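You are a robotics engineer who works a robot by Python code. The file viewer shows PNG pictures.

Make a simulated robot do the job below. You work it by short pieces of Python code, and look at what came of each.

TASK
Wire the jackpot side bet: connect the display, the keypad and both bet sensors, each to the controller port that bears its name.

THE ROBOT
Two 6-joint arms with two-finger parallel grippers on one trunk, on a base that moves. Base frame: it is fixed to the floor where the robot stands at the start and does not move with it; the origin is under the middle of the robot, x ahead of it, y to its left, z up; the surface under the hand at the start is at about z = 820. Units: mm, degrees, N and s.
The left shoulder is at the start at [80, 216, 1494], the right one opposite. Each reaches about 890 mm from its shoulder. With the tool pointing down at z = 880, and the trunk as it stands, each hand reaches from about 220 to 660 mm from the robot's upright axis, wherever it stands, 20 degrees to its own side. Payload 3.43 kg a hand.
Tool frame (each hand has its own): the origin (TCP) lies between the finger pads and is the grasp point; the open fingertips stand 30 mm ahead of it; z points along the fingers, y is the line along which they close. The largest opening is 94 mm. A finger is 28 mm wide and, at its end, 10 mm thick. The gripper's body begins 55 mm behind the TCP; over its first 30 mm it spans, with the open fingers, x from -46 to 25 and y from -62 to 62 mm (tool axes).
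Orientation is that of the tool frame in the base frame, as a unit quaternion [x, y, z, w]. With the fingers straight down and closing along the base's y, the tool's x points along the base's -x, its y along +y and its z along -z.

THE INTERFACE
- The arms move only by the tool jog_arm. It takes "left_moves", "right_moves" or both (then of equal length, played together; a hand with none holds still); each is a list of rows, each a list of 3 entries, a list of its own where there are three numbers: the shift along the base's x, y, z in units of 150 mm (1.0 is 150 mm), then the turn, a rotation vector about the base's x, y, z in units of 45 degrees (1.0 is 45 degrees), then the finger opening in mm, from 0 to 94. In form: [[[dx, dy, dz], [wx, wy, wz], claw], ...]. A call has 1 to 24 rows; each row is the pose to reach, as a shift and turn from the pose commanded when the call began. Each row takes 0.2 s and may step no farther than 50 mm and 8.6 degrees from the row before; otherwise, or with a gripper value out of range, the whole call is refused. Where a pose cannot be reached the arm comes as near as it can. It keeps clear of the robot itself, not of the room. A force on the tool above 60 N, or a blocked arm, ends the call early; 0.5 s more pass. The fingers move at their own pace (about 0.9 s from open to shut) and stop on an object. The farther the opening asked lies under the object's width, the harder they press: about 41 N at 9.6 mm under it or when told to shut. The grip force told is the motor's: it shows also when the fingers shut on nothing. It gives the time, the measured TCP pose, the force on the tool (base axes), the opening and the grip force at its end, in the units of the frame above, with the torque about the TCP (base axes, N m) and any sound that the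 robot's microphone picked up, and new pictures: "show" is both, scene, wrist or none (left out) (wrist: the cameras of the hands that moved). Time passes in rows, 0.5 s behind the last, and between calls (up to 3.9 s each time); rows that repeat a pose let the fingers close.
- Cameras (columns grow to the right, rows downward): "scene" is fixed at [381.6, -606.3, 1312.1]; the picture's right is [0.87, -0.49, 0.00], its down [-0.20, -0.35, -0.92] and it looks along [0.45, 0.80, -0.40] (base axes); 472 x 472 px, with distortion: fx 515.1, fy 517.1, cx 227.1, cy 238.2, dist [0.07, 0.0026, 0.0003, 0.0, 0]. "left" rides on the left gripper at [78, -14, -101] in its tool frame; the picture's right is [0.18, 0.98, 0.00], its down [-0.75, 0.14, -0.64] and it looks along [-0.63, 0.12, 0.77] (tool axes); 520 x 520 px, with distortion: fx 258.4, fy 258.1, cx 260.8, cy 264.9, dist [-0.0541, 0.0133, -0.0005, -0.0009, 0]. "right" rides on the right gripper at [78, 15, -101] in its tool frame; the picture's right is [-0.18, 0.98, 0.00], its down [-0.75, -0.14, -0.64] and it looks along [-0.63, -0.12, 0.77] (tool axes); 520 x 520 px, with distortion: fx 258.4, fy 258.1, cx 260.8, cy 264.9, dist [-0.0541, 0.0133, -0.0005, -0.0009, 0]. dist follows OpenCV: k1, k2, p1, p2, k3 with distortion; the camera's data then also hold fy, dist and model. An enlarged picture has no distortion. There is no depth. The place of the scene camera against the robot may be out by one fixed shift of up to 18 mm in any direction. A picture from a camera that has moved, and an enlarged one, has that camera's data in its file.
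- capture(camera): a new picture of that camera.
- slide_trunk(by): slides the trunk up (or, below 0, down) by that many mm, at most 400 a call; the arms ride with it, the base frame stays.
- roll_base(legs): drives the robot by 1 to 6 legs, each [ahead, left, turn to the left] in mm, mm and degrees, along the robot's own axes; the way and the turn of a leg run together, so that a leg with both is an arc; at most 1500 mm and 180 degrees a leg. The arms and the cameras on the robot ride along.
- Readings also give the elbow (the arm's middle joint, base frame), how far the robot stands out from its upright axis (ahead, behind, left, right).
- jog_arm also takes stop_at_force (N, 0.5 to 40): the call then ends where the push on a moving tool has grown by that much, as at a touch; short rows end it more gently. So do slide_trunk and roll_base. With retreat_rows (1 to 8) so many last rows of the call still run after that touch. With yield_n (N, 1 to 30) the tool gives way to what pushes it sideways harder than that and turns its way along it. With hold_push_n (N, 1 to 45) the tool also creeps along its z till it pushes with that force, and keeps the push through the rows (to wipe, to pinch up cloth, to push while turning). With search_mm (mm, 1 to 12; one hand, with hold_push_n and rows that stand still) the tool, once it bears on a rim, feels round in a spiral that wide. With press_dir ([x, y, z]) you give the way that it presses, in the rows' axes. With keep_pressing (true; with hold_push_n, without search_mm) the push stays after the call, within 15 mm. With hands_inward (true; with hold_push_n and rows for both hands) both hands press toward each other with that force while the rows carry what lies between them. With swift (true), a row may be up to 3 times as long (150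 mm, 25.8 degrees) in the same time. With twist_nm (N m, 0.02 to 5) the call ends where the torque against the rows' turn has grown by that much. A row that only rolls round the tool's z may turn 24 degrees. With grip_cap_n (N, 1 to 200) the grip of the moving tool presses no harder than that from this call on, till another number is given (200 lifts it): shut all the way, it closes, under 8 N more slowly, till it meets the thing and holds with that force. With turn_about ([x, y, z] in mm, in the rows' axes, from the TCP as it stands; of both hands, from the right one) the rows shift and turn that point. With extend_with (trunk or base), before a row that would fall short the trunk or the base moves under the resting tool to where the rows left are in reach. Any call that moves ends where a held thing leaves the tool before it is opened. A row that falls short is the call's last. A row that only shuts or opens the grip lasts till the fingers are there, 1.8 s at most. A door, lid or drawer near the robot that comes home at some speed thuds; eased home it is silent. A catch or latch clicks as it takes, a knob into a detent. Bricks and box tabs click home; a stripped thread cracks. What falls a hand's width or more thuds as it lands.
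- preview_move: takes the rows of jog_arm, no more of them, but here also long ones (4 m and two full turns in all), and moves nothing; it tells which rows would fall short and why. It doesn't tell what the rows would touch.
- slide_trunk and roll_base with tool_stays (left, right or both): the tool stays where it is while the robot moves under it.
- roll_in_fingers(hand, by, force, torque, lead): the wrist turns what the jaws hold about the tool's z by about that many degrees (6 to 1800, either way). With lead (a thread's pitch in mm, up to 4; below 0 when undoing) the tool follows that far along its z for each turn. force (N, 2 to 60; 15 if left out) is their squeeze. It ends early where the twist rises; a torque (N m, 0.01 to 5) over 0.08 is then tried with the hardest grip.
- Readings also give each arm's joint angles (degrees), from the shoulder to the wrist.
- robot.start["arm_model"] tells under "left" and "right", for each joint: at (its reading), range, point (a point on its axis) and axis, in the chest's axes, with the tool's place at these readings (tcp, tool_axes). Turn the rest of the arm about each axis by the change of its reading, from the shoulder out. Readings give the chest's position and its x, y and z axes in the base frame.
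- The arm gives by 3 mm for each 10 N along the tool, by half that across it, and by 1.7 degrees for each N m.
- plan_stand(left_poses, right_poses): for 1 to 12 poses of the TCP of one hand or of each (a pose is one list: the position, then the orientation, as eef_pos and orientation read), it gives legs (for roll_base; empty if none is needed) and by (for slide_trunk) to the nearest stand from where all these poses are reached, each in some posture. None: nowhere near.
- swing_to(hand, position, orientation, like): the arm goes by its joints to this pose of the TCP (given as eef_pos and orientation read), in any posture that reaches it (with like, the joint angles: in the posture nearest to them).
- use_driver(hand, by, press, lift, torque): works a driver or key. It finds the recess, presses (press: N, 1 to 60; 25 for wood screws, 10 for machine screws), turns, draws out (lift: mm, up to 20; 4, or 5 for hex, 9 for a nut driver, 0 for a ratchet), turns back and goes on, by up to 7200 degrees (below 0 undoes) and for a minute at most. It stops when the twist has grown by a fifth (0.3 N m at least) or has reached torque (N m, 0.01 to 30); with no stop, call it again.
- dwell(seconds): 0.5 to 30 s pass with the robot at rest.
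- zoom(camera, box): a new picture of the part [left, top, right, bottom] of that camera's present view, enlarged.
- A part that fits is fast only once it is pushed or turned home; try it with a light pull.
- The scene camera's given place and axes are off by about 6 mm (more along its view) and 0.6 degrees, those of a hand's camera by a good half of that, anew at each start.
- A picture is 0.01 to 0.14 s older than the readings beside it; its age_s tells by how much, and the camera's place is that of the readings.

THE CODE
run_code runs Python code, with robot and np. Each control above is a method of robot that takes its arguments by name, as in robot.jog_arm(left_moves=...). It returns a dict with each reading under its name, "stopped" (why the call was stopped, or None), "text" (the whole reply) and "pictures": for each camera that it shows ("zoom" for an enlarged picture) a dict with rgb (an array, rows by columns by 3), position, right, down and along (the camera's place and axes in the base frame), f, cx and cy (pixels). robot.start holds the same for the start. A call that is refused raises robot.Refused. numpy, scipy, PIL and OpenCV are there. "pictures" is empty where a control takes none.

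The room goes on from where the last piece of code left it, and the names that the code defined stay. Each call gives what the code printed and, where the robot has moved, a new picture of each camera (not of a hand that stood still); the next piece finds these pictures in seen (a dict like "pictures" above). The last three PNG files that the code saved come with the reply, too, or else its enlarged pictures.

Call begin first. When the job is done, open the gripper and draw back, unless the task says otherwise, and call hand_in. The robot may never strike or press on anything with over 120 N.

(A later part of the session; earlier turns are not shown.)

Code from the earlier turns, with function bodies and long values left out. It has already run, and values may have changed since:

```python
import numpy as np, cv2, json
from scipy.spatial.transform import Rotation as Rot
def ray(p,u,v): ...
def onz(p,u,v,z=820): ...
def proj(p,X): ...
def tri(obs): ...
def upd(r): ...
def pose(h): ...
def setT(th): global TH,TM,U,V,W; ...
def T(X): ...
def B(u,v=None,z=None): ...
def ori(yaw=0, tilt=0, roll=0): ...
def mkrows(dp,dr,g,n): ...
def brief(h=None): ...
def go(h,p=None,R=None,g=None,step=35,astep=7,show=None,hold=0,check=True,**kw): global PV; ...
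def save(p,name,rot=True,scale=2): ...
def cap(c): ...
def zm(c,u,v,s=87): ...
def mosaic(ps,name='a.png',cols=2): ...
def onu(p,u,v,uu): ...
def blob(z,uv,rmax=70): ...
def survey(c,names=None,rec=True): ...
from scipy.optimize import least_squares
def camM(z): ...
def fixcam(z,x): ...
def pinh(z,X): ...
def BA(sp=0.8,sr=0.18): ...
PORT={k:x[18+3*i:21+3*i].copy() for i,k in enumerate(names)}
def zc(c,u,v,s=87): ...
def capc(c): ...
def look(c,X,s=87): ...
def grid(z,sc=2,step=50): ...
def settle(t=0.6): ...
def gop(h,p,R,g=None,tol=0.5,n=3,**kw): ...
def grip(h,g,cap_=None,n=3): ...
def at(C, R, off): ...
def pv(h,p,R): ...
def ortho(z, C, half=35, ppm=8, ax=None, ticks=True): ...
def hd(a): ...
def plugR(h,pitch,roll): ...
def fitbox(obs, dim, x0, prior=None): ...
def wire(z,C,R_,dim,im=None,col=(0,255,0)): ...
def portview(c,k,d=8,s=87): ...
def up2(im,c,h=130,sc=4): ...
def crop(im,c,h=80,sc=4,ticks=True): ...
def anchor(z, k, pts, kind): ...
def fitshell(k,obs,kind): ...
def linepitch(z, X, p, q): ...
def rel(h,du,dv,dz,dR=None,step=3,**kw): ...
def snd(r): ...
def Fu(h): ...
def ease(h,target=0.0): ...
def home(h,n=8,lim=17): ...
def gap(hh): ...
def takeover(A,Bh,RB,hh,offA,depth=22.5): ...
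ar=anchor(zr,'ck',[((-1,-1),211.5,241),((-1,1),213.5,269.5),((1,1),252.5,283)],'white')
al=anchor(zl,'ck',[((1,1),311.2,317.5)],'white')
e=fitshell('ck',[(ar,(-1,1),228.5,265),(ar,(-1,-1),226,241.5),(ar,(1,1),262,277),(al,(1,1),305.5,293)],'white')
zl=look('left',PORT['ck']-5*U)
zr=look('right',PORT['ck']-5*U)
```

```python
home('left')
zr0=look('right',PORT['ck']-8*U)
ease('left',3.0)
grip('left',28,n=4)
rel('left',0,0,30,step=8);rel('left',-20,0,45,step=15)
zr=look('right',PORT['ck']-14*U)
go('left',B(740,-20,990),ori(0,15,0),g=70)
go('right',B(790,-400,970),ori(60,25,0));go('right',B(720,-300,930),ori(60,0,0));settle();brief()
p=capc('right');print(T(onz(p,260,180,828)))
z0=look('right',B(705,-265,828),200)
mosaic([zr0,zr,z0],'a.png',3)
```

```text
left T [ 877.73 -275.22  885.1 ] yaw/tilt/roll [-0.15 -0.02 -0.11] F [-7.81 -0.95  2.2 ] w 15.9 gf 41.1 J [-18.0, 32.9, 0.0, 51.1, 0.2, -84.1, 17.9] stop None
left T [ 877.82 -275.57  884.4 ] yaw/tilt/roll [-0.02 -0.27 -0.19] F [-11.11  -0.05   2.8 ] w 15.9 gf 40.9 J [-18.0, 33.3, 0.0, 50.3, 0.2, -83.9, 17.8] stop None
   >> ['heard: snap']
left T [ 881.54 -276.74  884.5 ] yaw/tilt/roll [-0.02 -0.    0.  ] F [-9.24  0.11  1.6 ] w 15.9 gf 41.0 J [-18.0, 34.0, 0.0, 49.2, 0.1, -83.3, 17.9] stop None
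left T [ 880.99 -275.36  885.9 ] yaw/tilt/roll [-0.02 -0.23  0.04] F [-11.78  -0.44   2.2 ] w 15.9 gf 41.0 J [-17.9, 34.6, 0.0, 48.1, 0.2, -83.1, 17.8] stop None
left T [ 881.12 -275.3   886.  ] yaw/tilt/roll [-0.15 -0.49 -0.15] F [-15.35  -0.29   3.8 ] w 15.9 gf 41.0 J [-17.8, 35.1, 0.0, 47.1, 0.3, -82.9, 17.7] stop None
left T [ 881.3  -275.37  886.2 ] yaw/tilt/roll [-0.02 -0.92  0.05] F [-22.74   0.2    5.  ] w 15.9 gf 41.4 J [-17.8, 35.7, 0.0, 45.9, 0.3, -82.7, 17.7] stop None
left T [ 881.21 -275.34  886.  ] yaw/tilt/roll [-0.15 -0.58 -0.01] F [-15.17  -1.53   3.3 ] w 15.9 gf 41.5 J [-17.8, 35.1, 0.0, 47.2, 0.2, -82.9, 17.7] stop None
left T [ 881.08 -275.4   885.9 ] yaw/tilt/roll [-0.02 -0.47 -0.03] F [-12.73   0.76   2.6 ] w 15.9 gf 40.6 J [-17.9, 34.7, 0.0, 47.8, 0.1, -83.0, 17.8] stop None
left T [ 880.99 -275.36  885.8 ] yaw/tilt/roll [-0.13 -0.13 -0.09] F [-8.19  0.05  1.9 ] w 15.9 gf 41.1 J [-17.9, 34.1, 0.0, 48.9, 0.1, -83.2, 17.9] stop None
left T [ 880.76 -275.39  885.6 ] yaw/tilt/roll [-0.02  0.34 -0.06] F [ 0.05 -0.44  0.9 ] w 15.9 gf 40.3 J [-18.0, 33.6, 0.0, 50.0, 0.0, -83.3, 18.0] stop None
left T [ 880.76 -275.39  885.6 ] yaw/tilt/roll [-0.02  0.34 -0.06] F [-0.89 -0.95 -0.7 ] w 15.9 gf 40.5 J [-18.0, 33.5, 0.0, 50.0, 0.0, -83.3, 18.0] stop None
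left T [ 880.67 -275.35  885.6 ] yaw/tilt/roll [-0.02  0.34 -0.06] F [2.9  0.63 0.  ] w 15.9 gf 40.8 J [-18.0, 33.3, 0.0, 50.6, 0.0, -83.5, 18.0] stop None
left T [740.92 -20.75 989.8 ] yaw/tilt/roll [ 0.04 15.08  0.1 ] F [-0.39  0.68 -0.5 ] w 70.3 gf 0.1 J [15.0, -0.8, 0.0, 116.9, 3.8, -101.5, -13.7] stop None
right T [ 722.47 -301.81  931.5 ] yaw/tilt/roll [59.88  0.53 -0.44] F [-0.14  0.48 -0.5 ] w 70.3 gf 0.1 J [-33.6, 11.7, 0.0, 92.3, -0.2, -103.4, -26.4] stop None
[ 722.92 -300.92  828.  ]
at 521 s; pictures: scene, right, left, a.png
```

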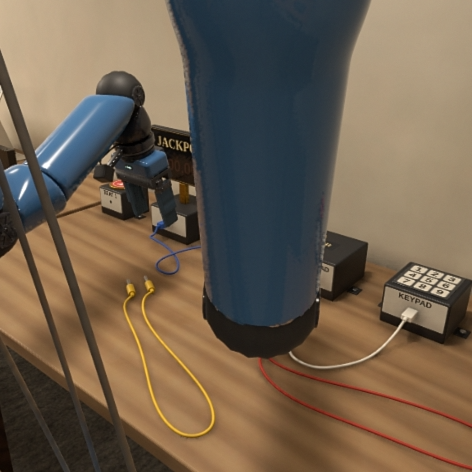

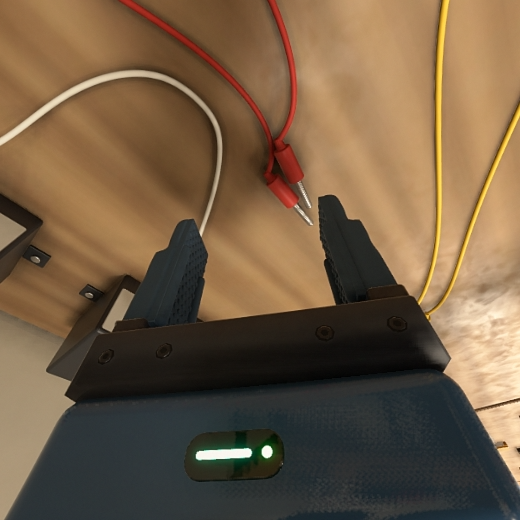

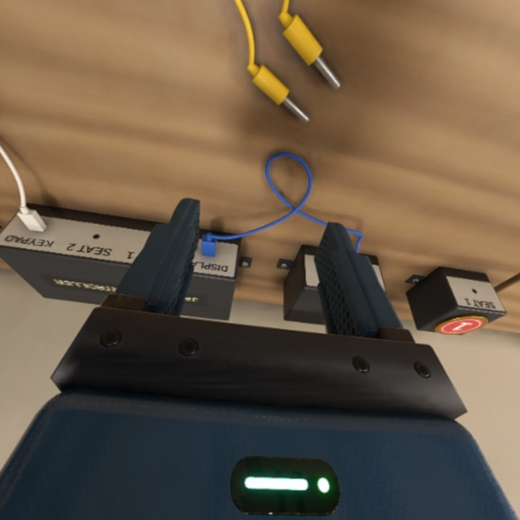

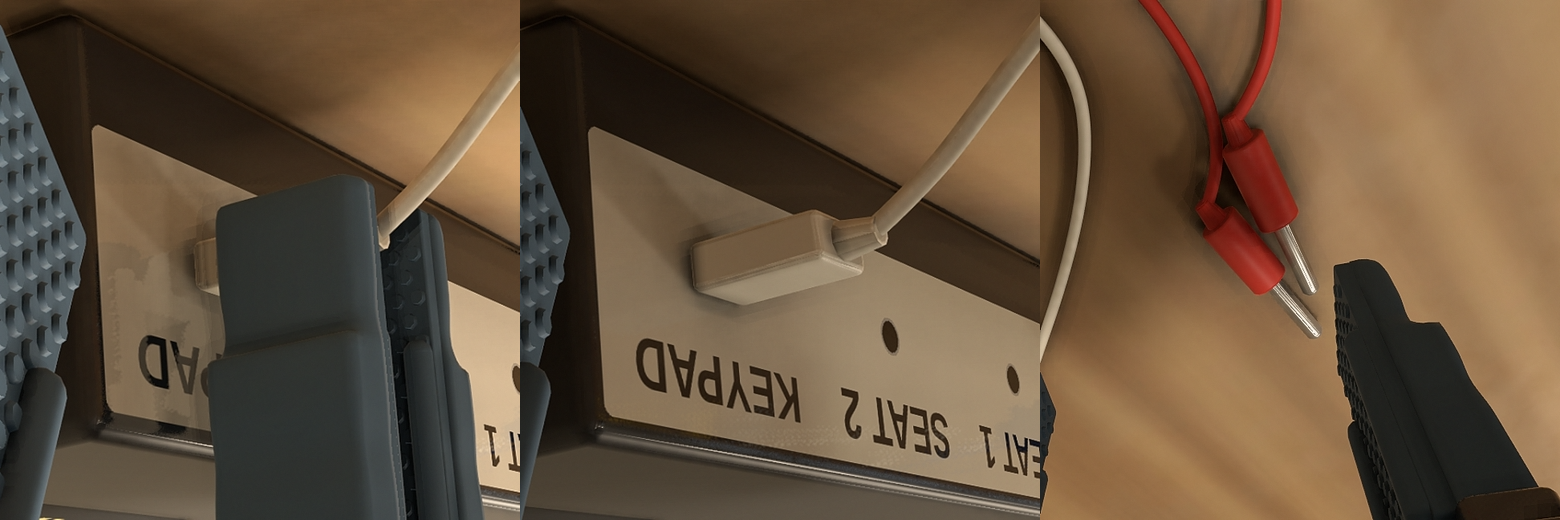

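```python
z0=look('right',B(700,-320,828),260)
im=ortho(z0,B(700,-320,826),half=90,ppm=5.5)
mosaic([im],'a.png',1)
```

```text
at 521 s; pictures: a.png
```

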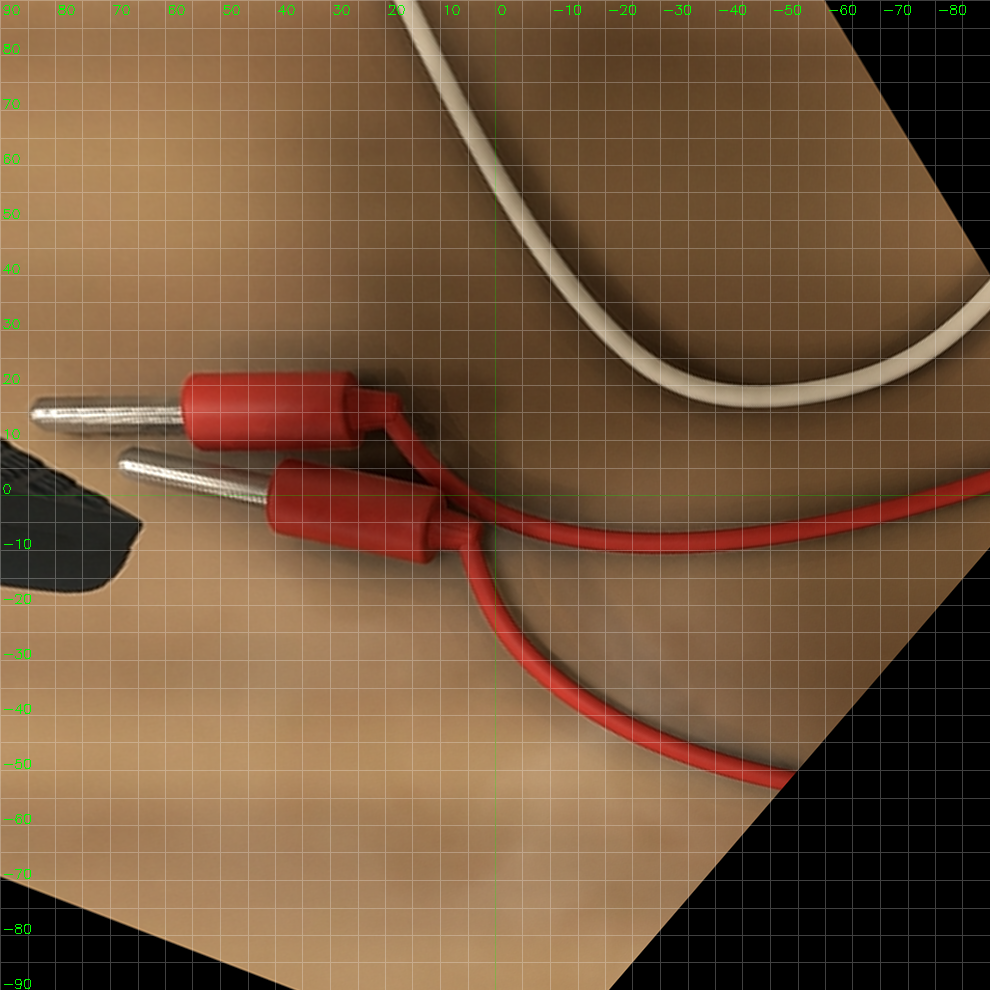

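```python
grip('right',14,n=6)
Rg=ori(90)
go('right',B(714.7,-234,880),Rg);settle()
gop('right',B(714.7,-234,866),Rg,n=0);settle()
z0=look('right',B(715,-255,827),130)
r=go('right',B(714.7,-234,852.7),Rg,step=2,stop_at_force=4);settle();brief('right')
z1=look('right',B(715,-255,827),130)
mosaic([z0,z1],'a.png')
```

```text
right T [ 715.36 -233.39  853.6 ] yaw/tilt/roll [89.81 -0.    0.  ] F [ 0.06 -0.13  0.7 ] w 13.7 gf 0.1 J [-41.2, 18.3, 0.0, 68.8, 0.0, -87.1, -48.7] stop None
at 529 s; pictures: scene, right, a.png
```

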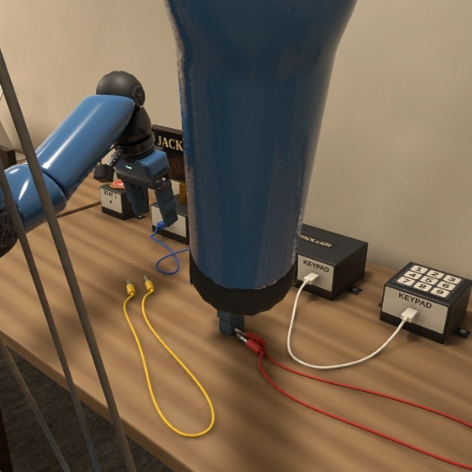

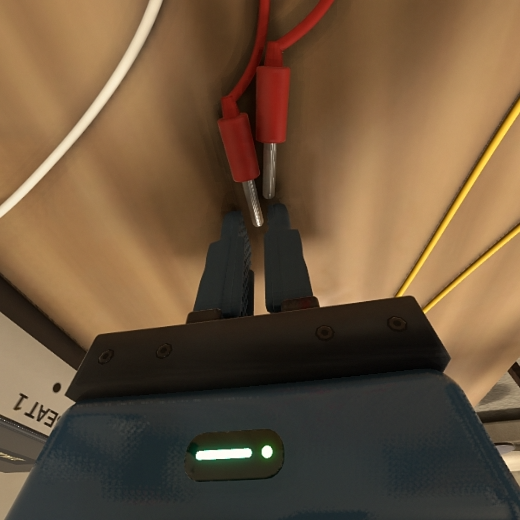

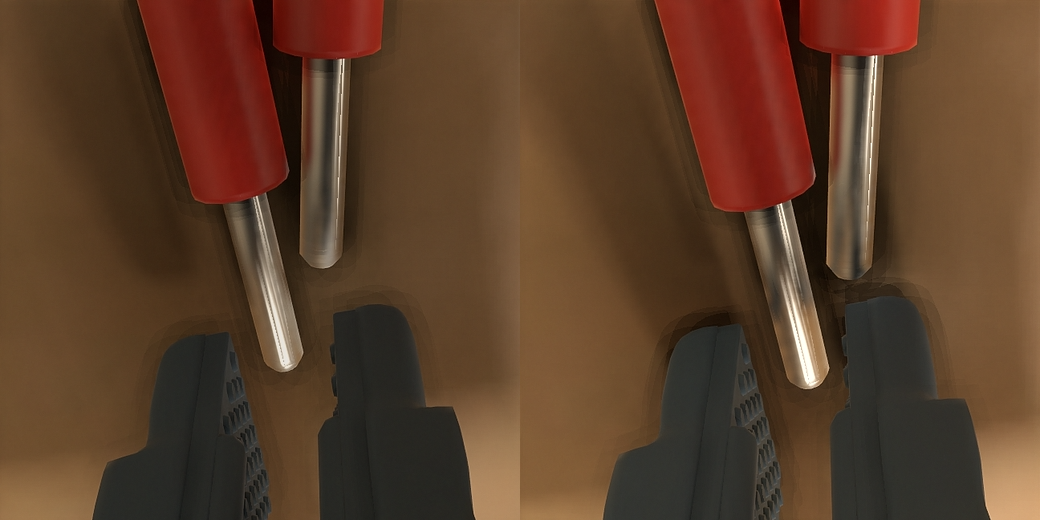

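```python
rel('right',0,-1.5,-1)
grip('right',0,25,n=7);brief('right')
rel('right',4,6,4,step=3)
rel('right',26,64,0,step=10);brief('right')
r=rel('right',0,0,-6,step=0.8,stop_at_force=2.5)
grip('right',26,n=5)
rel('right',0,0,35,step=10)
p,_=pose('right');c=T(p)
go('right',B(c[0],c[1]-45,890),ori(90));settle()
z0=look('right',B(c[0],c[1]-45,827),200)
C0=B(c[0],c[1]-45,827);print(T(C0))
mosaic([ortho(z0,C0,half=55,ppm=8,ax=hd(90))],'a.png',1)
```

```text
right T [ 714.56 -234.69  853.2 ] yaw/tilt/roll [90.22 -0.    0.  ] F [-0.17 -0.47  0.7 ] w 4.9 gf 25.5 J [-41.0, 18.2, 0.0, 68.9, 0.0, -87.1, -49.3] stop None
right T [ 744.67 -163.95  857.  ] yaw/tilt/roll [90.22 -0.    0.  ] F [-0.69 -0.71 -0.5 ] w 4.9 gf 25.5 J [-44.6, 33.1, 0.0, 45.6, 0.0, -78.6, -45.7] stop None
STOPPED stopped in row 8 (right hand): the force on the tool changed by as much as was asked; the commanded pose now lies on the row's line, as far along as the tool got
[ 743.8  -208.73  827.  ]
at 543 s; pictures: scene, right, a.png
```

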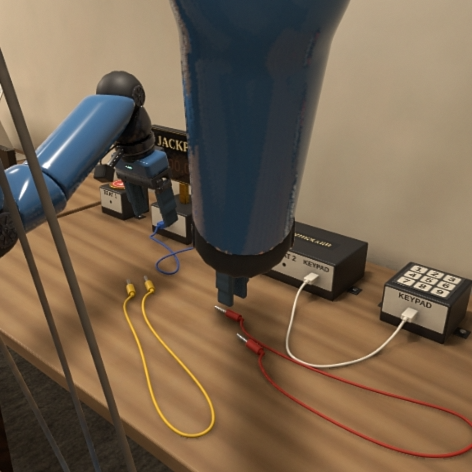

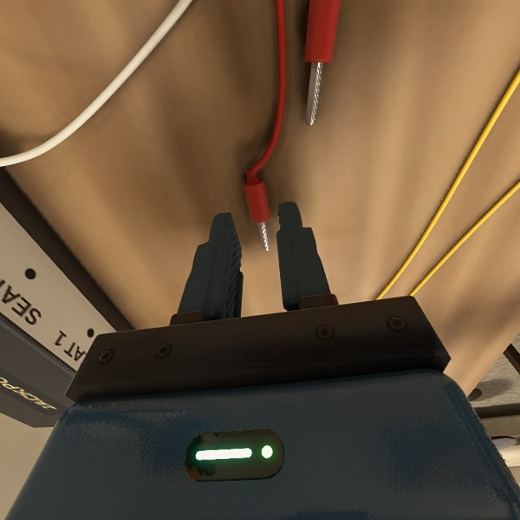

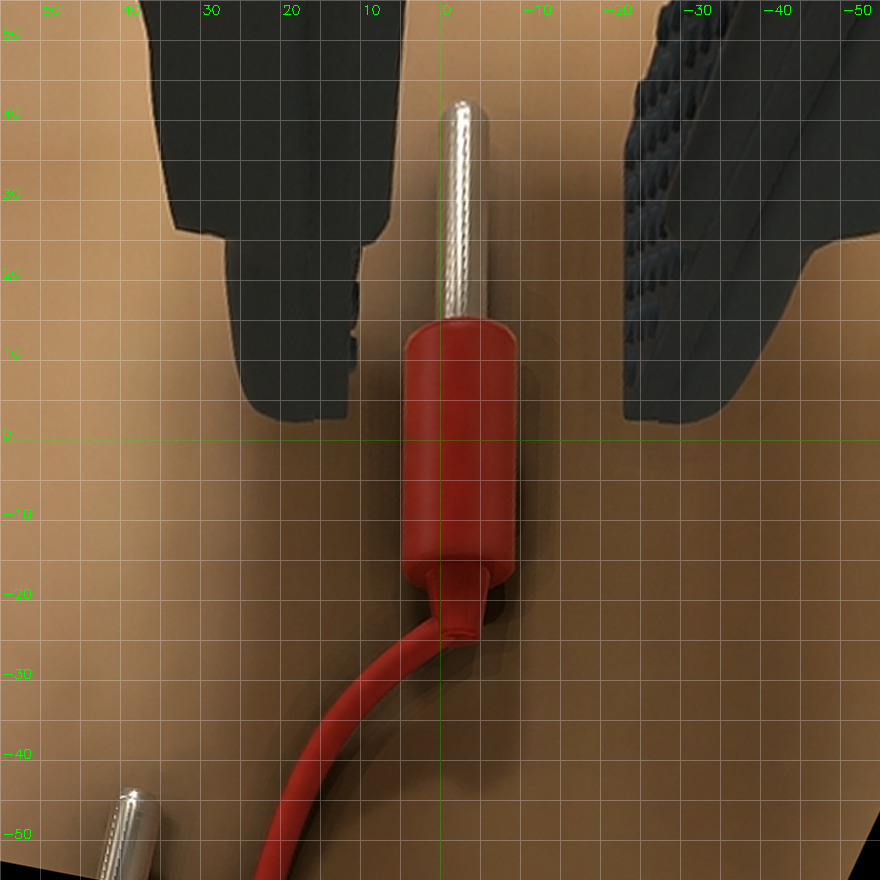

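```python
a,l=hd(90);Cb=C0-2*a-2.5*l;h=89.5;Rg=ori(h)
gop('right',Cb-4*a+[0,0,45],Rg,n=0);settle()
r=go('right',Cb-4*a+[0,0,24.7],Rg,step=3,stop_at_force=4);settle();brief('right')
grip('right',0,200,n=7);brief('right')
z1=look('right',Cb+15*a,130)
go('right',pose('right')[0]+[0,0,70],step=15)
go('right',B(740,-330,990),ori(60,10),step=20)
go('right',B(770,-480,990),ori(30,10),step=20);settle();brief('right')
mosaic([z1],'a.png',1)
```

```text
right T [ 746.82 -216.67  851.1 ] yaw/tilt/roll [89.49  0.09  0.07] F [-0.22 -0.02  0.9 ] w 25.9 gf 0.0 J [-40.3, 25.5, 0.0, 57.3, 0.0, -82.8, -49.1] stop None
right T [ 747.34 -215.26  850.7 ] yaw/tilt/roll [89.49  0.09  0.07] F [ 0.5  -0.08 -0.3 ] w 12.3 gf 41.1 J [-40.3, 25.6, 0.0, 57.2, 0.0, -82.7, -49.1] stop None
right T [ 768.   -479.33  989.8 ] yaw/tilt/roll [29.93 10.32 -0.15] F [ 0.16  0.15 -0.1 ] w 12.3 gf 41.2 J [-6.4, 5.7, 0.0, 110.2, 4.1, -106.4, -22.1] stop None
at 555 s; pictures: scene, right, a.png
```

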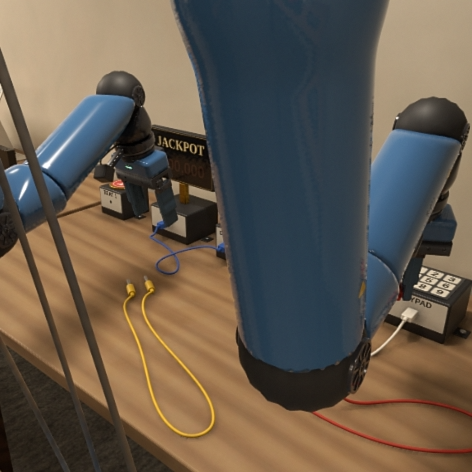

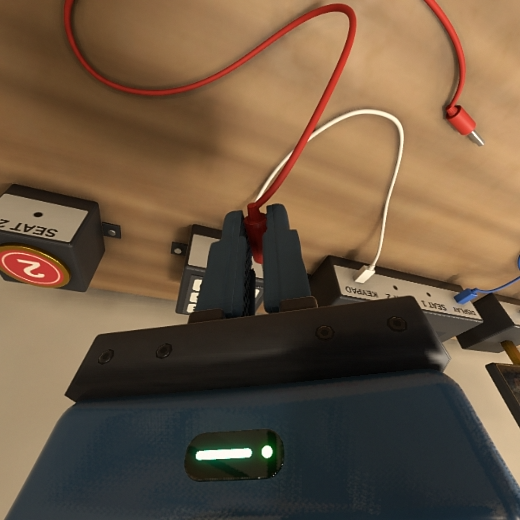

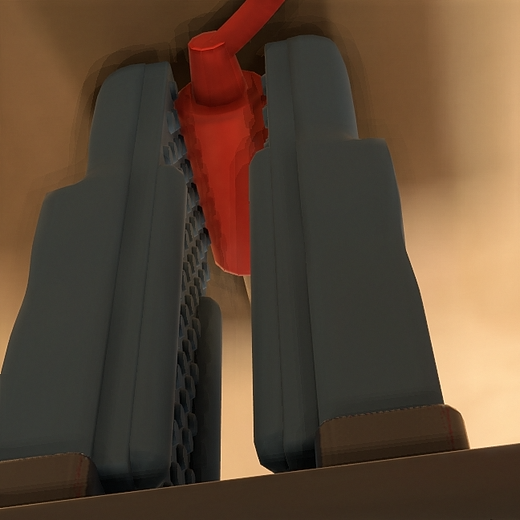

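```python
R0=ori(0);OFF=np.array([-47.5,0,23.6])
go('right',B(800,-640,950),ori(5,3),step=20)
go('right',at(PORT['s2']-25*U,R0,OFF),R0,step=15);settle()
pc=T(PORT['s2'])
go('left',B(760,-350,980),ori(-45,25,0))
go('left',B(790,pc[1]+160,940),ori(-60,30,0));go('left',B(815,pc[1]+122,905),ori(-70,35,0))
gop('right',at(PORT['s2']-6*U,R0,OFF),R0,n=0,step=6);settle();brief()
zl=look('left',PORT['s2']-12*U);zr=look('right',PORT['s2']-5*U)
mosaic([crop(zl,(260,260),h=106,sc=3),crop(zr,(240,260),h=106,sc=3)],'a.png')
```

```text
left T [ 814.66 -547.77  906.7 ] yaw/tilt/roll [-70.41  35.09  -0.31] F [ 0.27 -0.42 -0.2 ] w 70.3 gf 0.0 J [-38.7, 30.5, 0.0, 52.2, 22.1, -54.1, -40.0] stop None
right T [ 854.65 -669.08  887.5 ] yaw/tilt/roll [ 0.09 -0.13 -0.09] F [-0.43  0.27 -0.3 ] w 12.3 gf 41.0 J [14.8, 25.2, 0.0, 64.1, -0.1, -89.4, -14.9] stop None
at 566 s; pictures: scene, right, left, a.png
```

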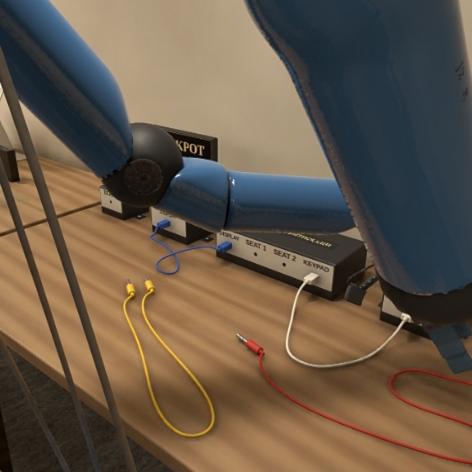

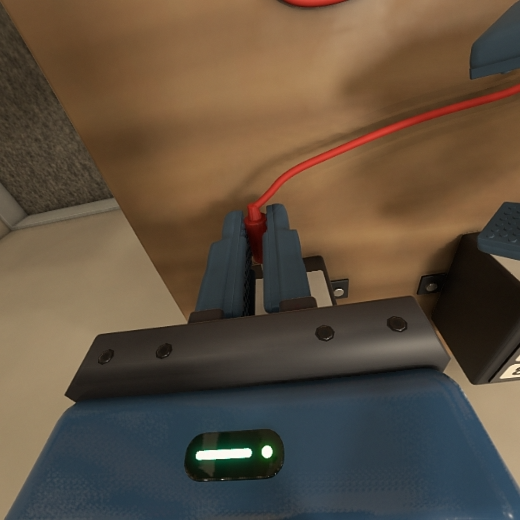

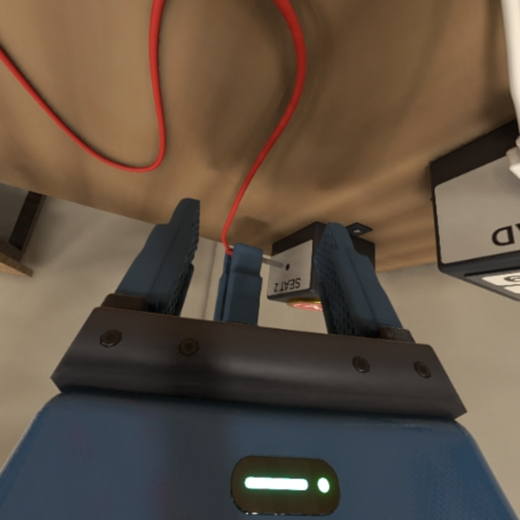

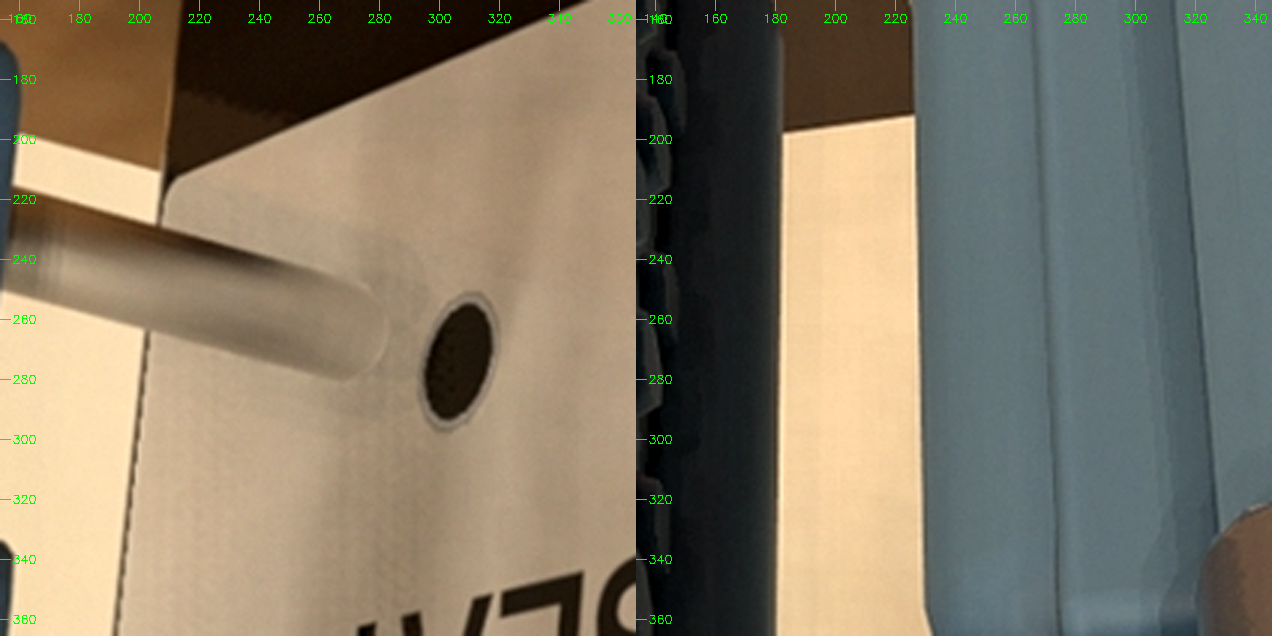

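```python
zA=zl
go('left',B(850,pc[1]+165,990),ori(-78,10,0),g=70);settle();brief('left')
zB=look('left',PORT['s2']-12*U)
mosaic([crop(zA,(260,260),h=106,sc=3),crop(zB,(260,260),h=106,sc=3)],'a.png')
```

```text
left T [ 850.39 -506.5   988.5 ] yaw/tilt/roll [-78.     9.9    0.09] F [ 0.77  0.35 -0.3 ] w 70.3 gf 0.0 J [-37.3, 44.7, 0.0, 48.0, 6.3, -85.1, -40.7] stop None
at 568 s; pictures: scene, left, a.png
```

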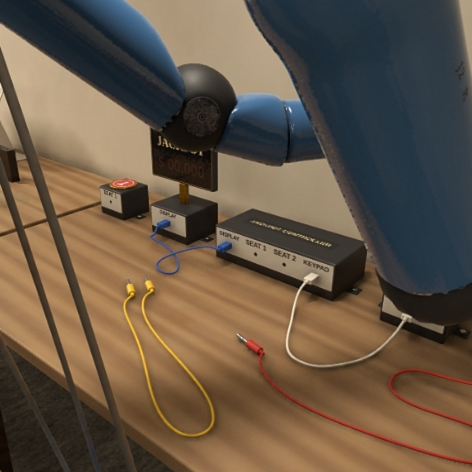

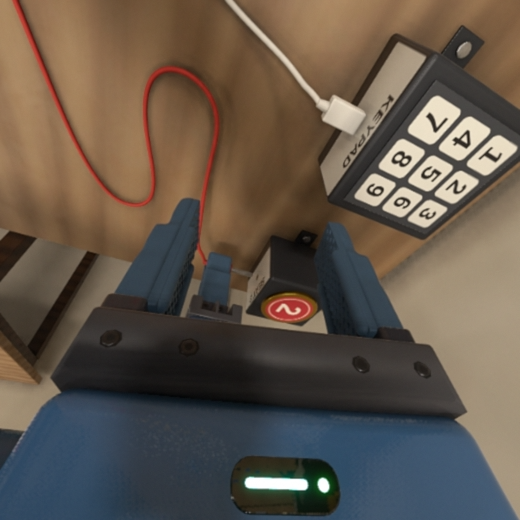

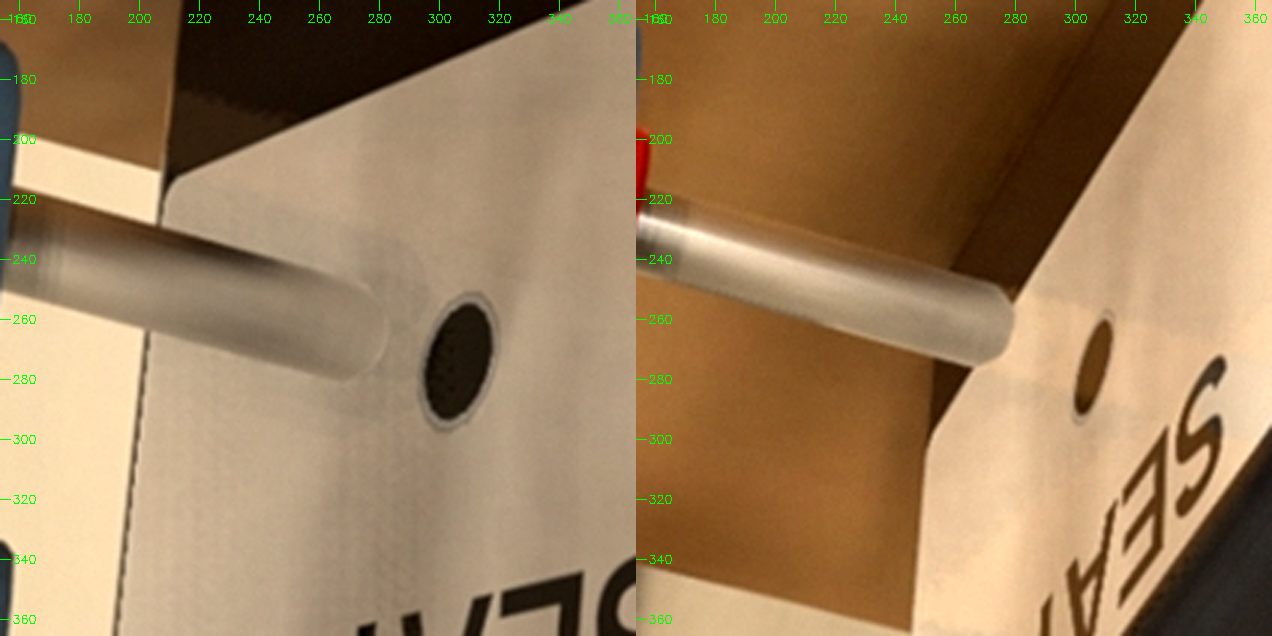

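```python
def fitpin(k,views):
    # views: (pic, port uv, [centre-line pts], tip uv)
    cams=[anchor(z,k,[((0,0),*pu)],'round') for z,pu,_,_ in views]
    def res(x):
        tip=PORT[k]+B(x[:3]);ax=plugR(x[3],x[4],0).apply([1,0,0]);r=[]
        for z,(_,_,pts,t) in zip(cams,views):
            a=pinh(z,tip);b=pinh(z,tip-25*ax);d=(a-b)/np.linalg.norm(a-b);n=np.array([-d[1],d[0]])
            r+= [(np.array(p)-a)@n for p in pts]
            if t is not None: r.append(0.4*(np.array(t)-a)@d)
        r.append(0.5*x[3])
        return np.array(r)
    s=least_squares(res,np.array([-6,0,0,0,0.]));print('tip rel port, yaw, pitch',s.x,'res',s.fun);return s.x
e=fitpin('s2',[(zA,(306.5,274),[(160,233.5),(260,262)],(280,267.5)),(zB,(306,276),[(170,233.3),(260,259.3)],(278,264.5))])
```

```text
cam shift [ 0.83  0.71 -0.54] res [ 0.02 -0.01]
cam shift [ 0.4   0.55 -0.5 ] res [ 0.01 -0.01]
tip rel port, yaw, pitch [-7.39  2.39  0.93  0.17  1.17] res [-0.04 -0.01  0.16  0.06  0.01 -0.17  0.09]
at 568 s; pictures: none, as the robot has not moved
```

```python
def correct(h,e,to=-2.5,vf=1.0,lever=47.5):
    dR=Rot.from_rotvec(V*np.radians(e[4]))
    arm=B(lever,0,-23.6);d=T(dR.apply(arm)-arm)
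    rel(h,to-e[0]-d[0],-e[1]*vf,-e[2]-d[2],dR);brief(h)
correct('right',e,-2.5,0.9)
zB=look('left',PORT['s2']-12*U)
go('left',B(815,pc[1]+135,910),ori(-70,35,0));settle()
zA=look('left',PORT['s2']-12*U)
mosaic([crop(zA,(260,260),h=106,sc=3),crop(zB,(260,260),h=106,sc=3)],'a.png')
```

```text
right T [ 857.95 -671.69  887.2 ] yaw/tilt/roll [-0.02 -0.81  0.03] F [-1.07  0.29  0.3 ] w 12.3 gf 41.1 J [14.9, 26.8, 0.0, 61.7, -0.2, -89.3, -15.0] stop None
at 571 s; pictures: scene, right, left, a.png
```

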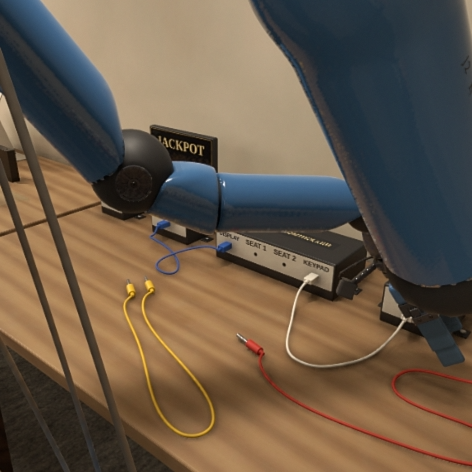

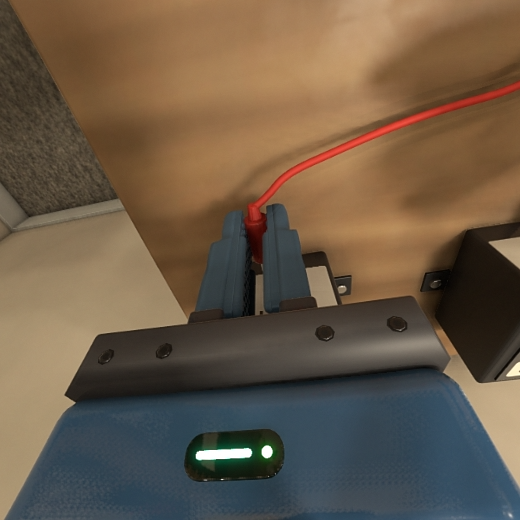

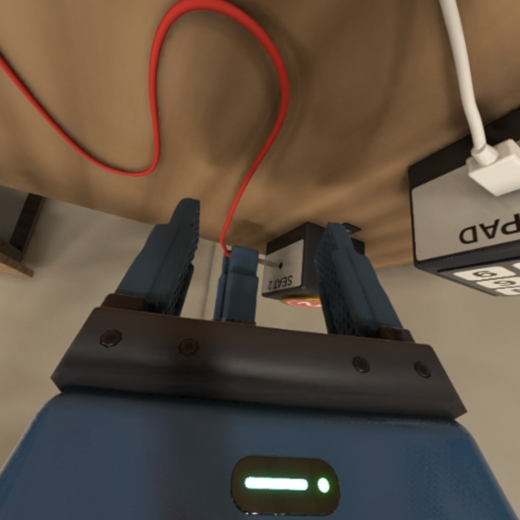

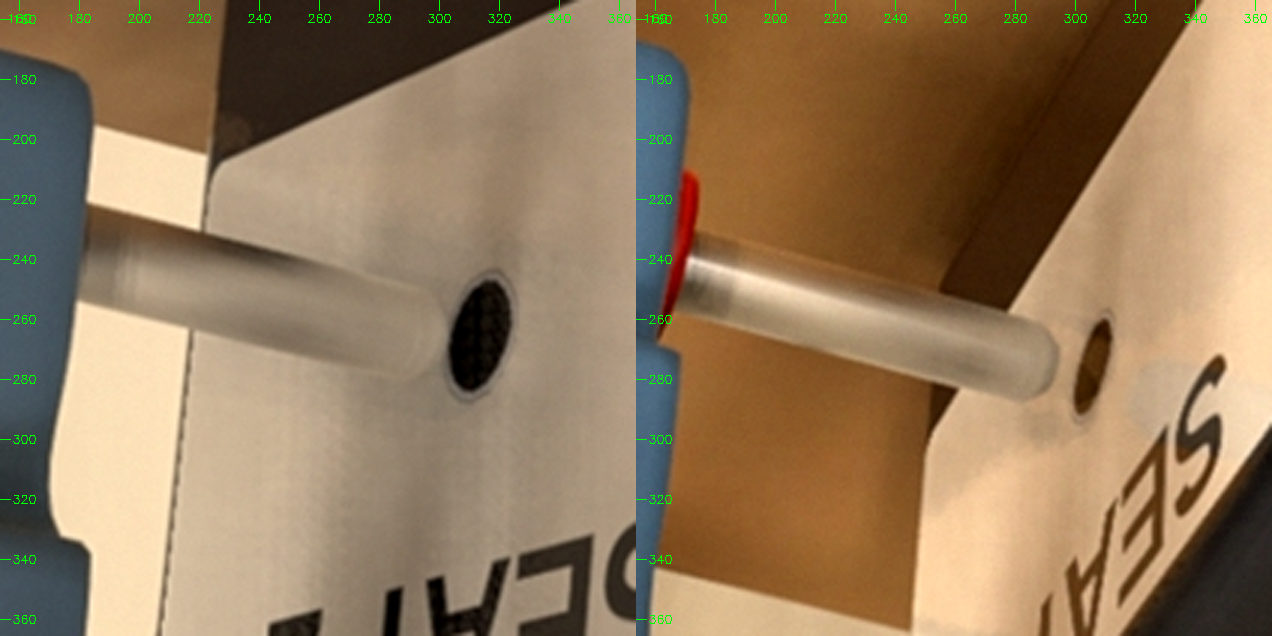

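```python
e=fitpin('s2',[(zA,(313.5,265.5),[(185,238.3),(280,261.5)],(301,266.5)),(zB,(305.7,276),[(180,246),(275,270.5)],(292.5,275))])
rel('right',1,-e[1],-e[2]);brief('right')
r=rel('right',9,0,0,step=0.5,stop_at_force=12);snd(r);brief('right')
zA=look('left',PORT['s2']-12*U)
mosaic([crop(zA,(260,260),h=106,sc=3)],'a.png',1)
```

```text
cam shift [ 0.5  -0.24  1.6 ] res [0.   0.03]
cam shift [ 0.41  0.62 -0.58] res [ 0.01 -0.01]
tip rel port, yaw, pitch [-3.01  0.17  0.89  0.43 -0.5 ] res [-0.11  0.05  0.26  0.14 -0.06 -0.27  0.21]
right T [ 859.27 -671.86  887.2 ] yaw/tilt/roll [-0.02 -0.81  0.03] F [0.48 0.14 0.8 ] w 12.3 gf 41.1 J [15.0, 27.1, 0.0, 61.1, -0.2, -88.9, -15.1] stop None
right T [ 868.23 -670.69  886.9 ] yaw/tilt/roll [-0.15 -0.9   0.16] F [-0.92  1.83 -0.3 ] w 12.3 gf 41.1 J [14.8, 29.0, 0.0, 57.8, 0.0, -87.8, -14.8] stop None
at 577 s; pictures: scene, right, a.png
```

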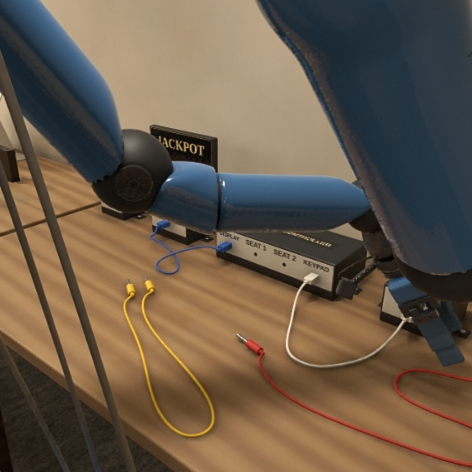

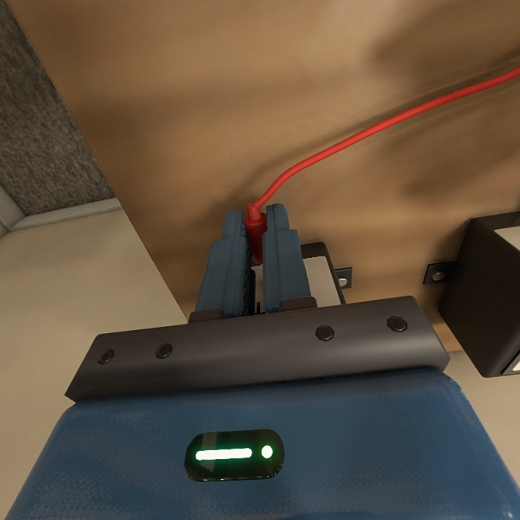

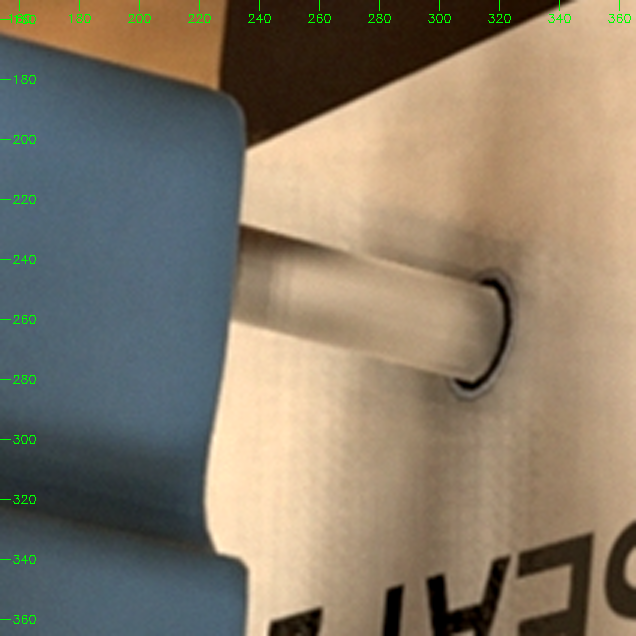

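```python
r=rel('right',14,0,0,step=0.8,stop_at_force=12);snd(r);brief('right')
home('right',n=10)
zA=look('left',PORT['s2']-12*U);zr=look('right',PORT['s2']-12*U)
mosaic([zA,zr],'a.png',2)
```

```text
right T [ 880.26 -670.77  886.4 ] yaw/tilt/roll [-0.14 -1.47  0.26] F [-6.2   1.12  1.7 ] w 12.3 gf 40.9 J [14.3, 32.2, 0.0, 52.4, -0.1, -86.1, -14.2] stop None
right T [ 880.75 -671.16  887.5 ] yaw/tilt/roll [ 0.09 -1.69  0.3 ] F [-10.16   1.94   1.1 ] w 12.3 gf 41.1 J [14.3, 32.8, 0.0, 51.4, -0.1, -85.9, -14.4] stop None
right T [ 881.91 -671.49  887.  ] yaw/tilt/roll [-0.02 -1.69  0.3 ] F [-12.87   2.1    2.9 ] w 12.3 gf 41.1 J [14.3, 33.3, 0.0, 50.5, -0.1, -85.7, -14.4] stop None
right T [ 887.07 -671.37  886.9 ] yaw/tilt/roll [-0.02 -1.58  0.28] F [-8.58  1.89  2.7 ] w 12.3 gf 41.0 J [14.1, 34.1, 0.0, 49.1, -0.1, -84.9, -14.1] stop None
right T [ 887.63 -670.72  886.7 ] yaw/tilt/roll [-0.02 -1.58  0.28] F [-9.16  3.49  2.5 ] w 12.3 gf 41.0 J [14.2, 34.5, 0.0, 48.5, -0.1, -84.7, -14.2] stop None
   >> ['heard: snap']
right T [ 890.8  -670.51  887.1 ] yaw/tilt/roll [ 0.09 -1.6   0.17] F [-8.18  2.39  2.4 ] w 12.3 gf 40.8 J [14.1, 35.2, 0.0, 47.1, 0.0, -84.0, -14.1] stop None
right T [ 891.51 -671.2   885.9 ] yaw/tilt/roll [-0.02 -1.81  0.32] F [-13.22   2.01   3.2 ] w 12.3 gf 40.6 J [14.0, 35.7, 0.0, 46.3, -0.1, -83.8, -13.9] stop None
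right T [ 891.54 -671.1   886.  ] yaw/tilt/roll [-0.14 -1.92  0.34] F [-17.5    0.82   4.4 ] w 12.3 gf 40.6 J [13.9, 36.1, 0.0, 45.5, -0.2, -83.6, -13.8] stop None
at 594 s; pictures: scene, right, a.png
```

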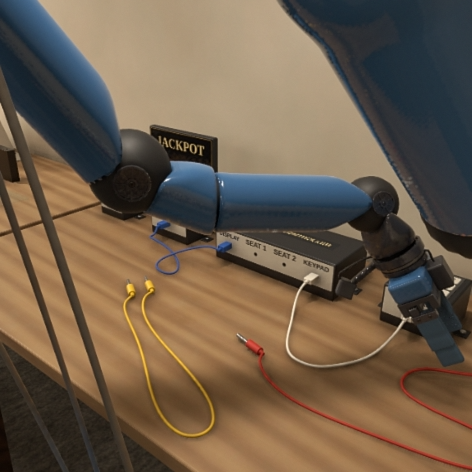

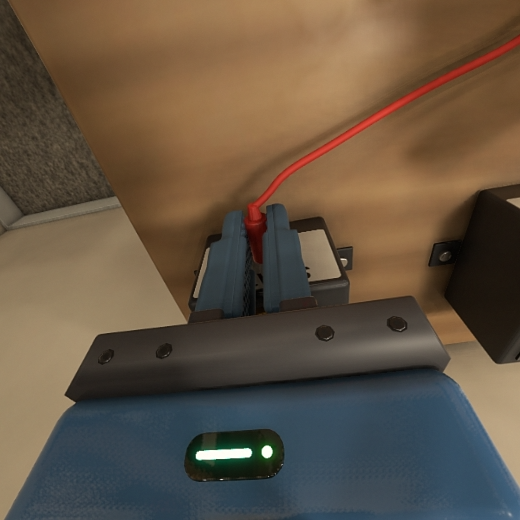

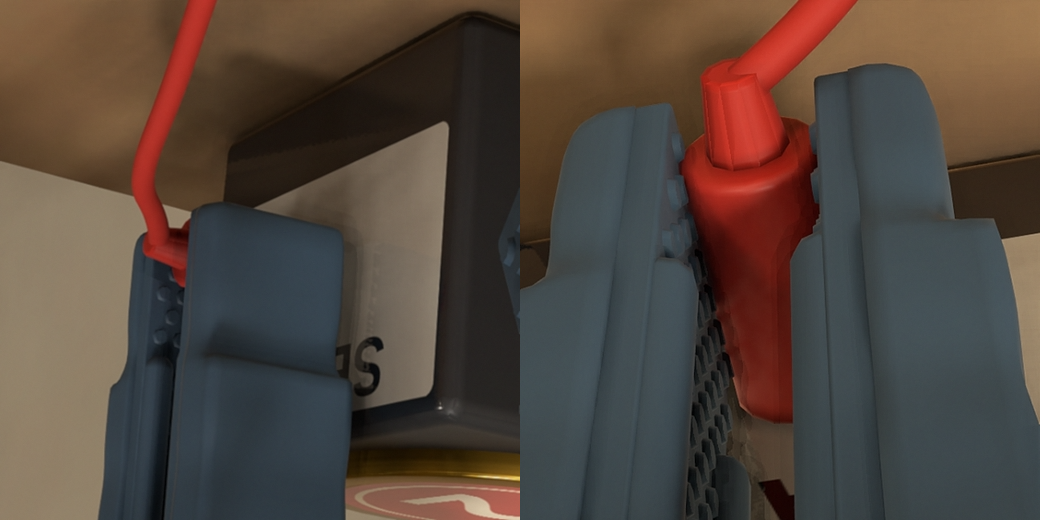

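```python
ease('right',3.0)
grip('right',26,n=4)
rel('right',-3,0,0);rel('right',-2,0,30,step=8);rel('right',-20,0,45,step=15)
zA=look('left',PORT['s2']-12*U);zr=look('right',PORT['s2']-12*U)
mosaic([zA,zr],'a.png',2)
```

```text
right T [ 891.54 -671.1   885.9 ] yaw/tilt/roll [-0.14 -1.81  0.32] F [-11.72   1.46   1.7 ] w 12.3 gf 41.0 J [14.0, 35.7, 0.0, 46.3, -0.2, -83.8, -13.9] stop None
right T [ 891.45 -671.07  885.7 ] yaw/tilt/roll [-0.14 -1.33  0.35] F [-6.04  0.96  2.1 ] w 12.3 gf 40.8 J [14.0, 35.1, 0.0, 47.5, -0.1, -84.0, -13.9] stop None
right T [ 891.32 -671.13  885.6 ] yaw/tilt/roll [-0.02 -1.13  0.2 ] F [-2.27  2.23  1.1 ] w 12.3 gf 40.9 J [14.0, 34.7, 0.0, 48.1, -0.1, -84.1, -14.0] stop None
right T [ 891.28 -671.22  885.5 ] yaw/tilt/roll [-0.02 -1.    0.29] F [0.76 2.06 1.  ] w 12.3 gf 41.1 J [14.1, 34.4, 0.0, 48.8, 0.0, -84.2, -14.1] stop None
right T [ 891.19 -671.19  885.5 ] yaw/tilt/roll [ 0.09 -0.99  0.3 ] F [1.59 2.29 0.7 ] w 12.3 gf 40.7 J [14.1, 34.4, 0.0, 48.8, 0.0, -84.2, -14.2] stop None
right T [ 891.19 -671.19  885.4 ] yaw/tilt/roll [ 0.09 -0.88  0.28] F [ 3.79  1.59 -0.2 ] w 12.3 gf 40.4 J [14.1, 34.1, 0.0, 49.3, 0.0, -84.3, -14.2] stop None
at 608 s; pictures: scene, right, a.png
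```

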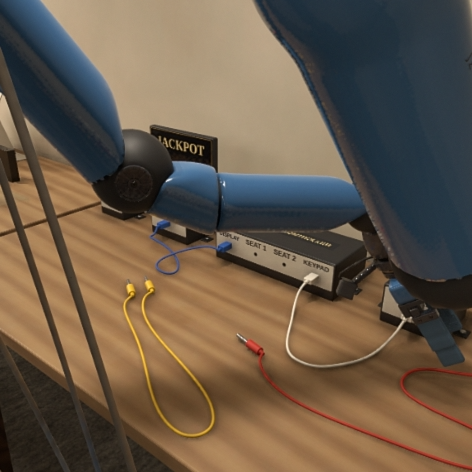

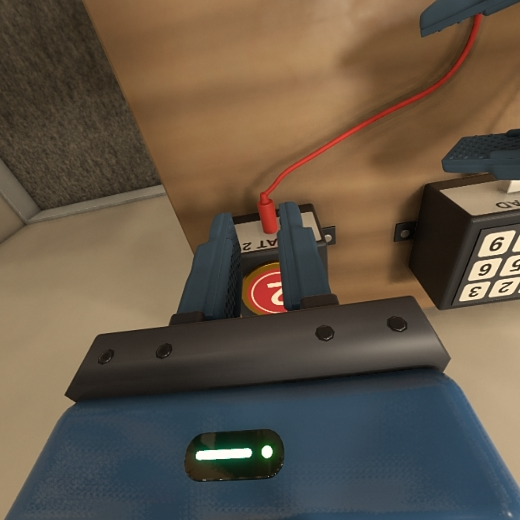

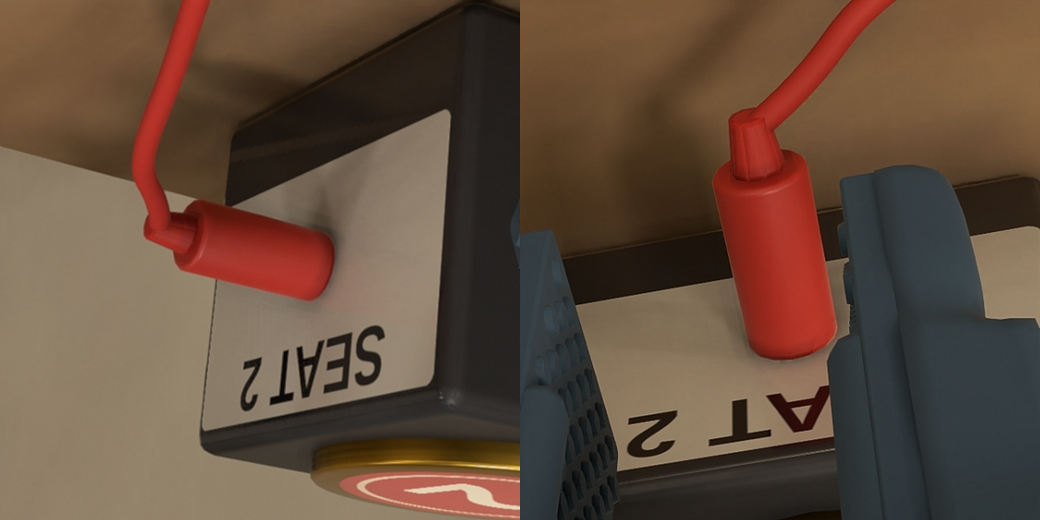

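```python
go('left',B(790,-480,970),ori(-50,25,0));go('left',B(740,-280,960),ori(10,5,0),g=28)
go('right',B(780,-620,980),ori(10,15,0),g=70)
C0=B(697,-294,827.3)
go('left',C0+[0,0,62],ori(79));grip('left',26,n=3);settle();brief()
z0=look('left',C0+10*V,200)
mosaic([ortho(z0,C0,half=55,ppm=8,ax=hd(79))],'a.png',1)
```

```text
left T [ 696.08 -293.    889.  ] yaw/tilt/roll [78.87  0.05  0.65] F [-0.14  0.48  0.5 ] w 25.8 gf 0.1 J [-29.2, 3.9, 0.0, 94.6, 0.1, -99.1, 108.1] stop None
right T [ 778.13 -617.96  981.  ] yaw/tilt/roll [10.01 15.28  0.15] F [-0.65  0.56  0.  ] w 69.6 gf 0.0 J [13.9, 4.5, 0.0, 109.1, 6.3, -99.5, -22.1] stop None
at 617 s; pictures: scene, right, left, a.png
```

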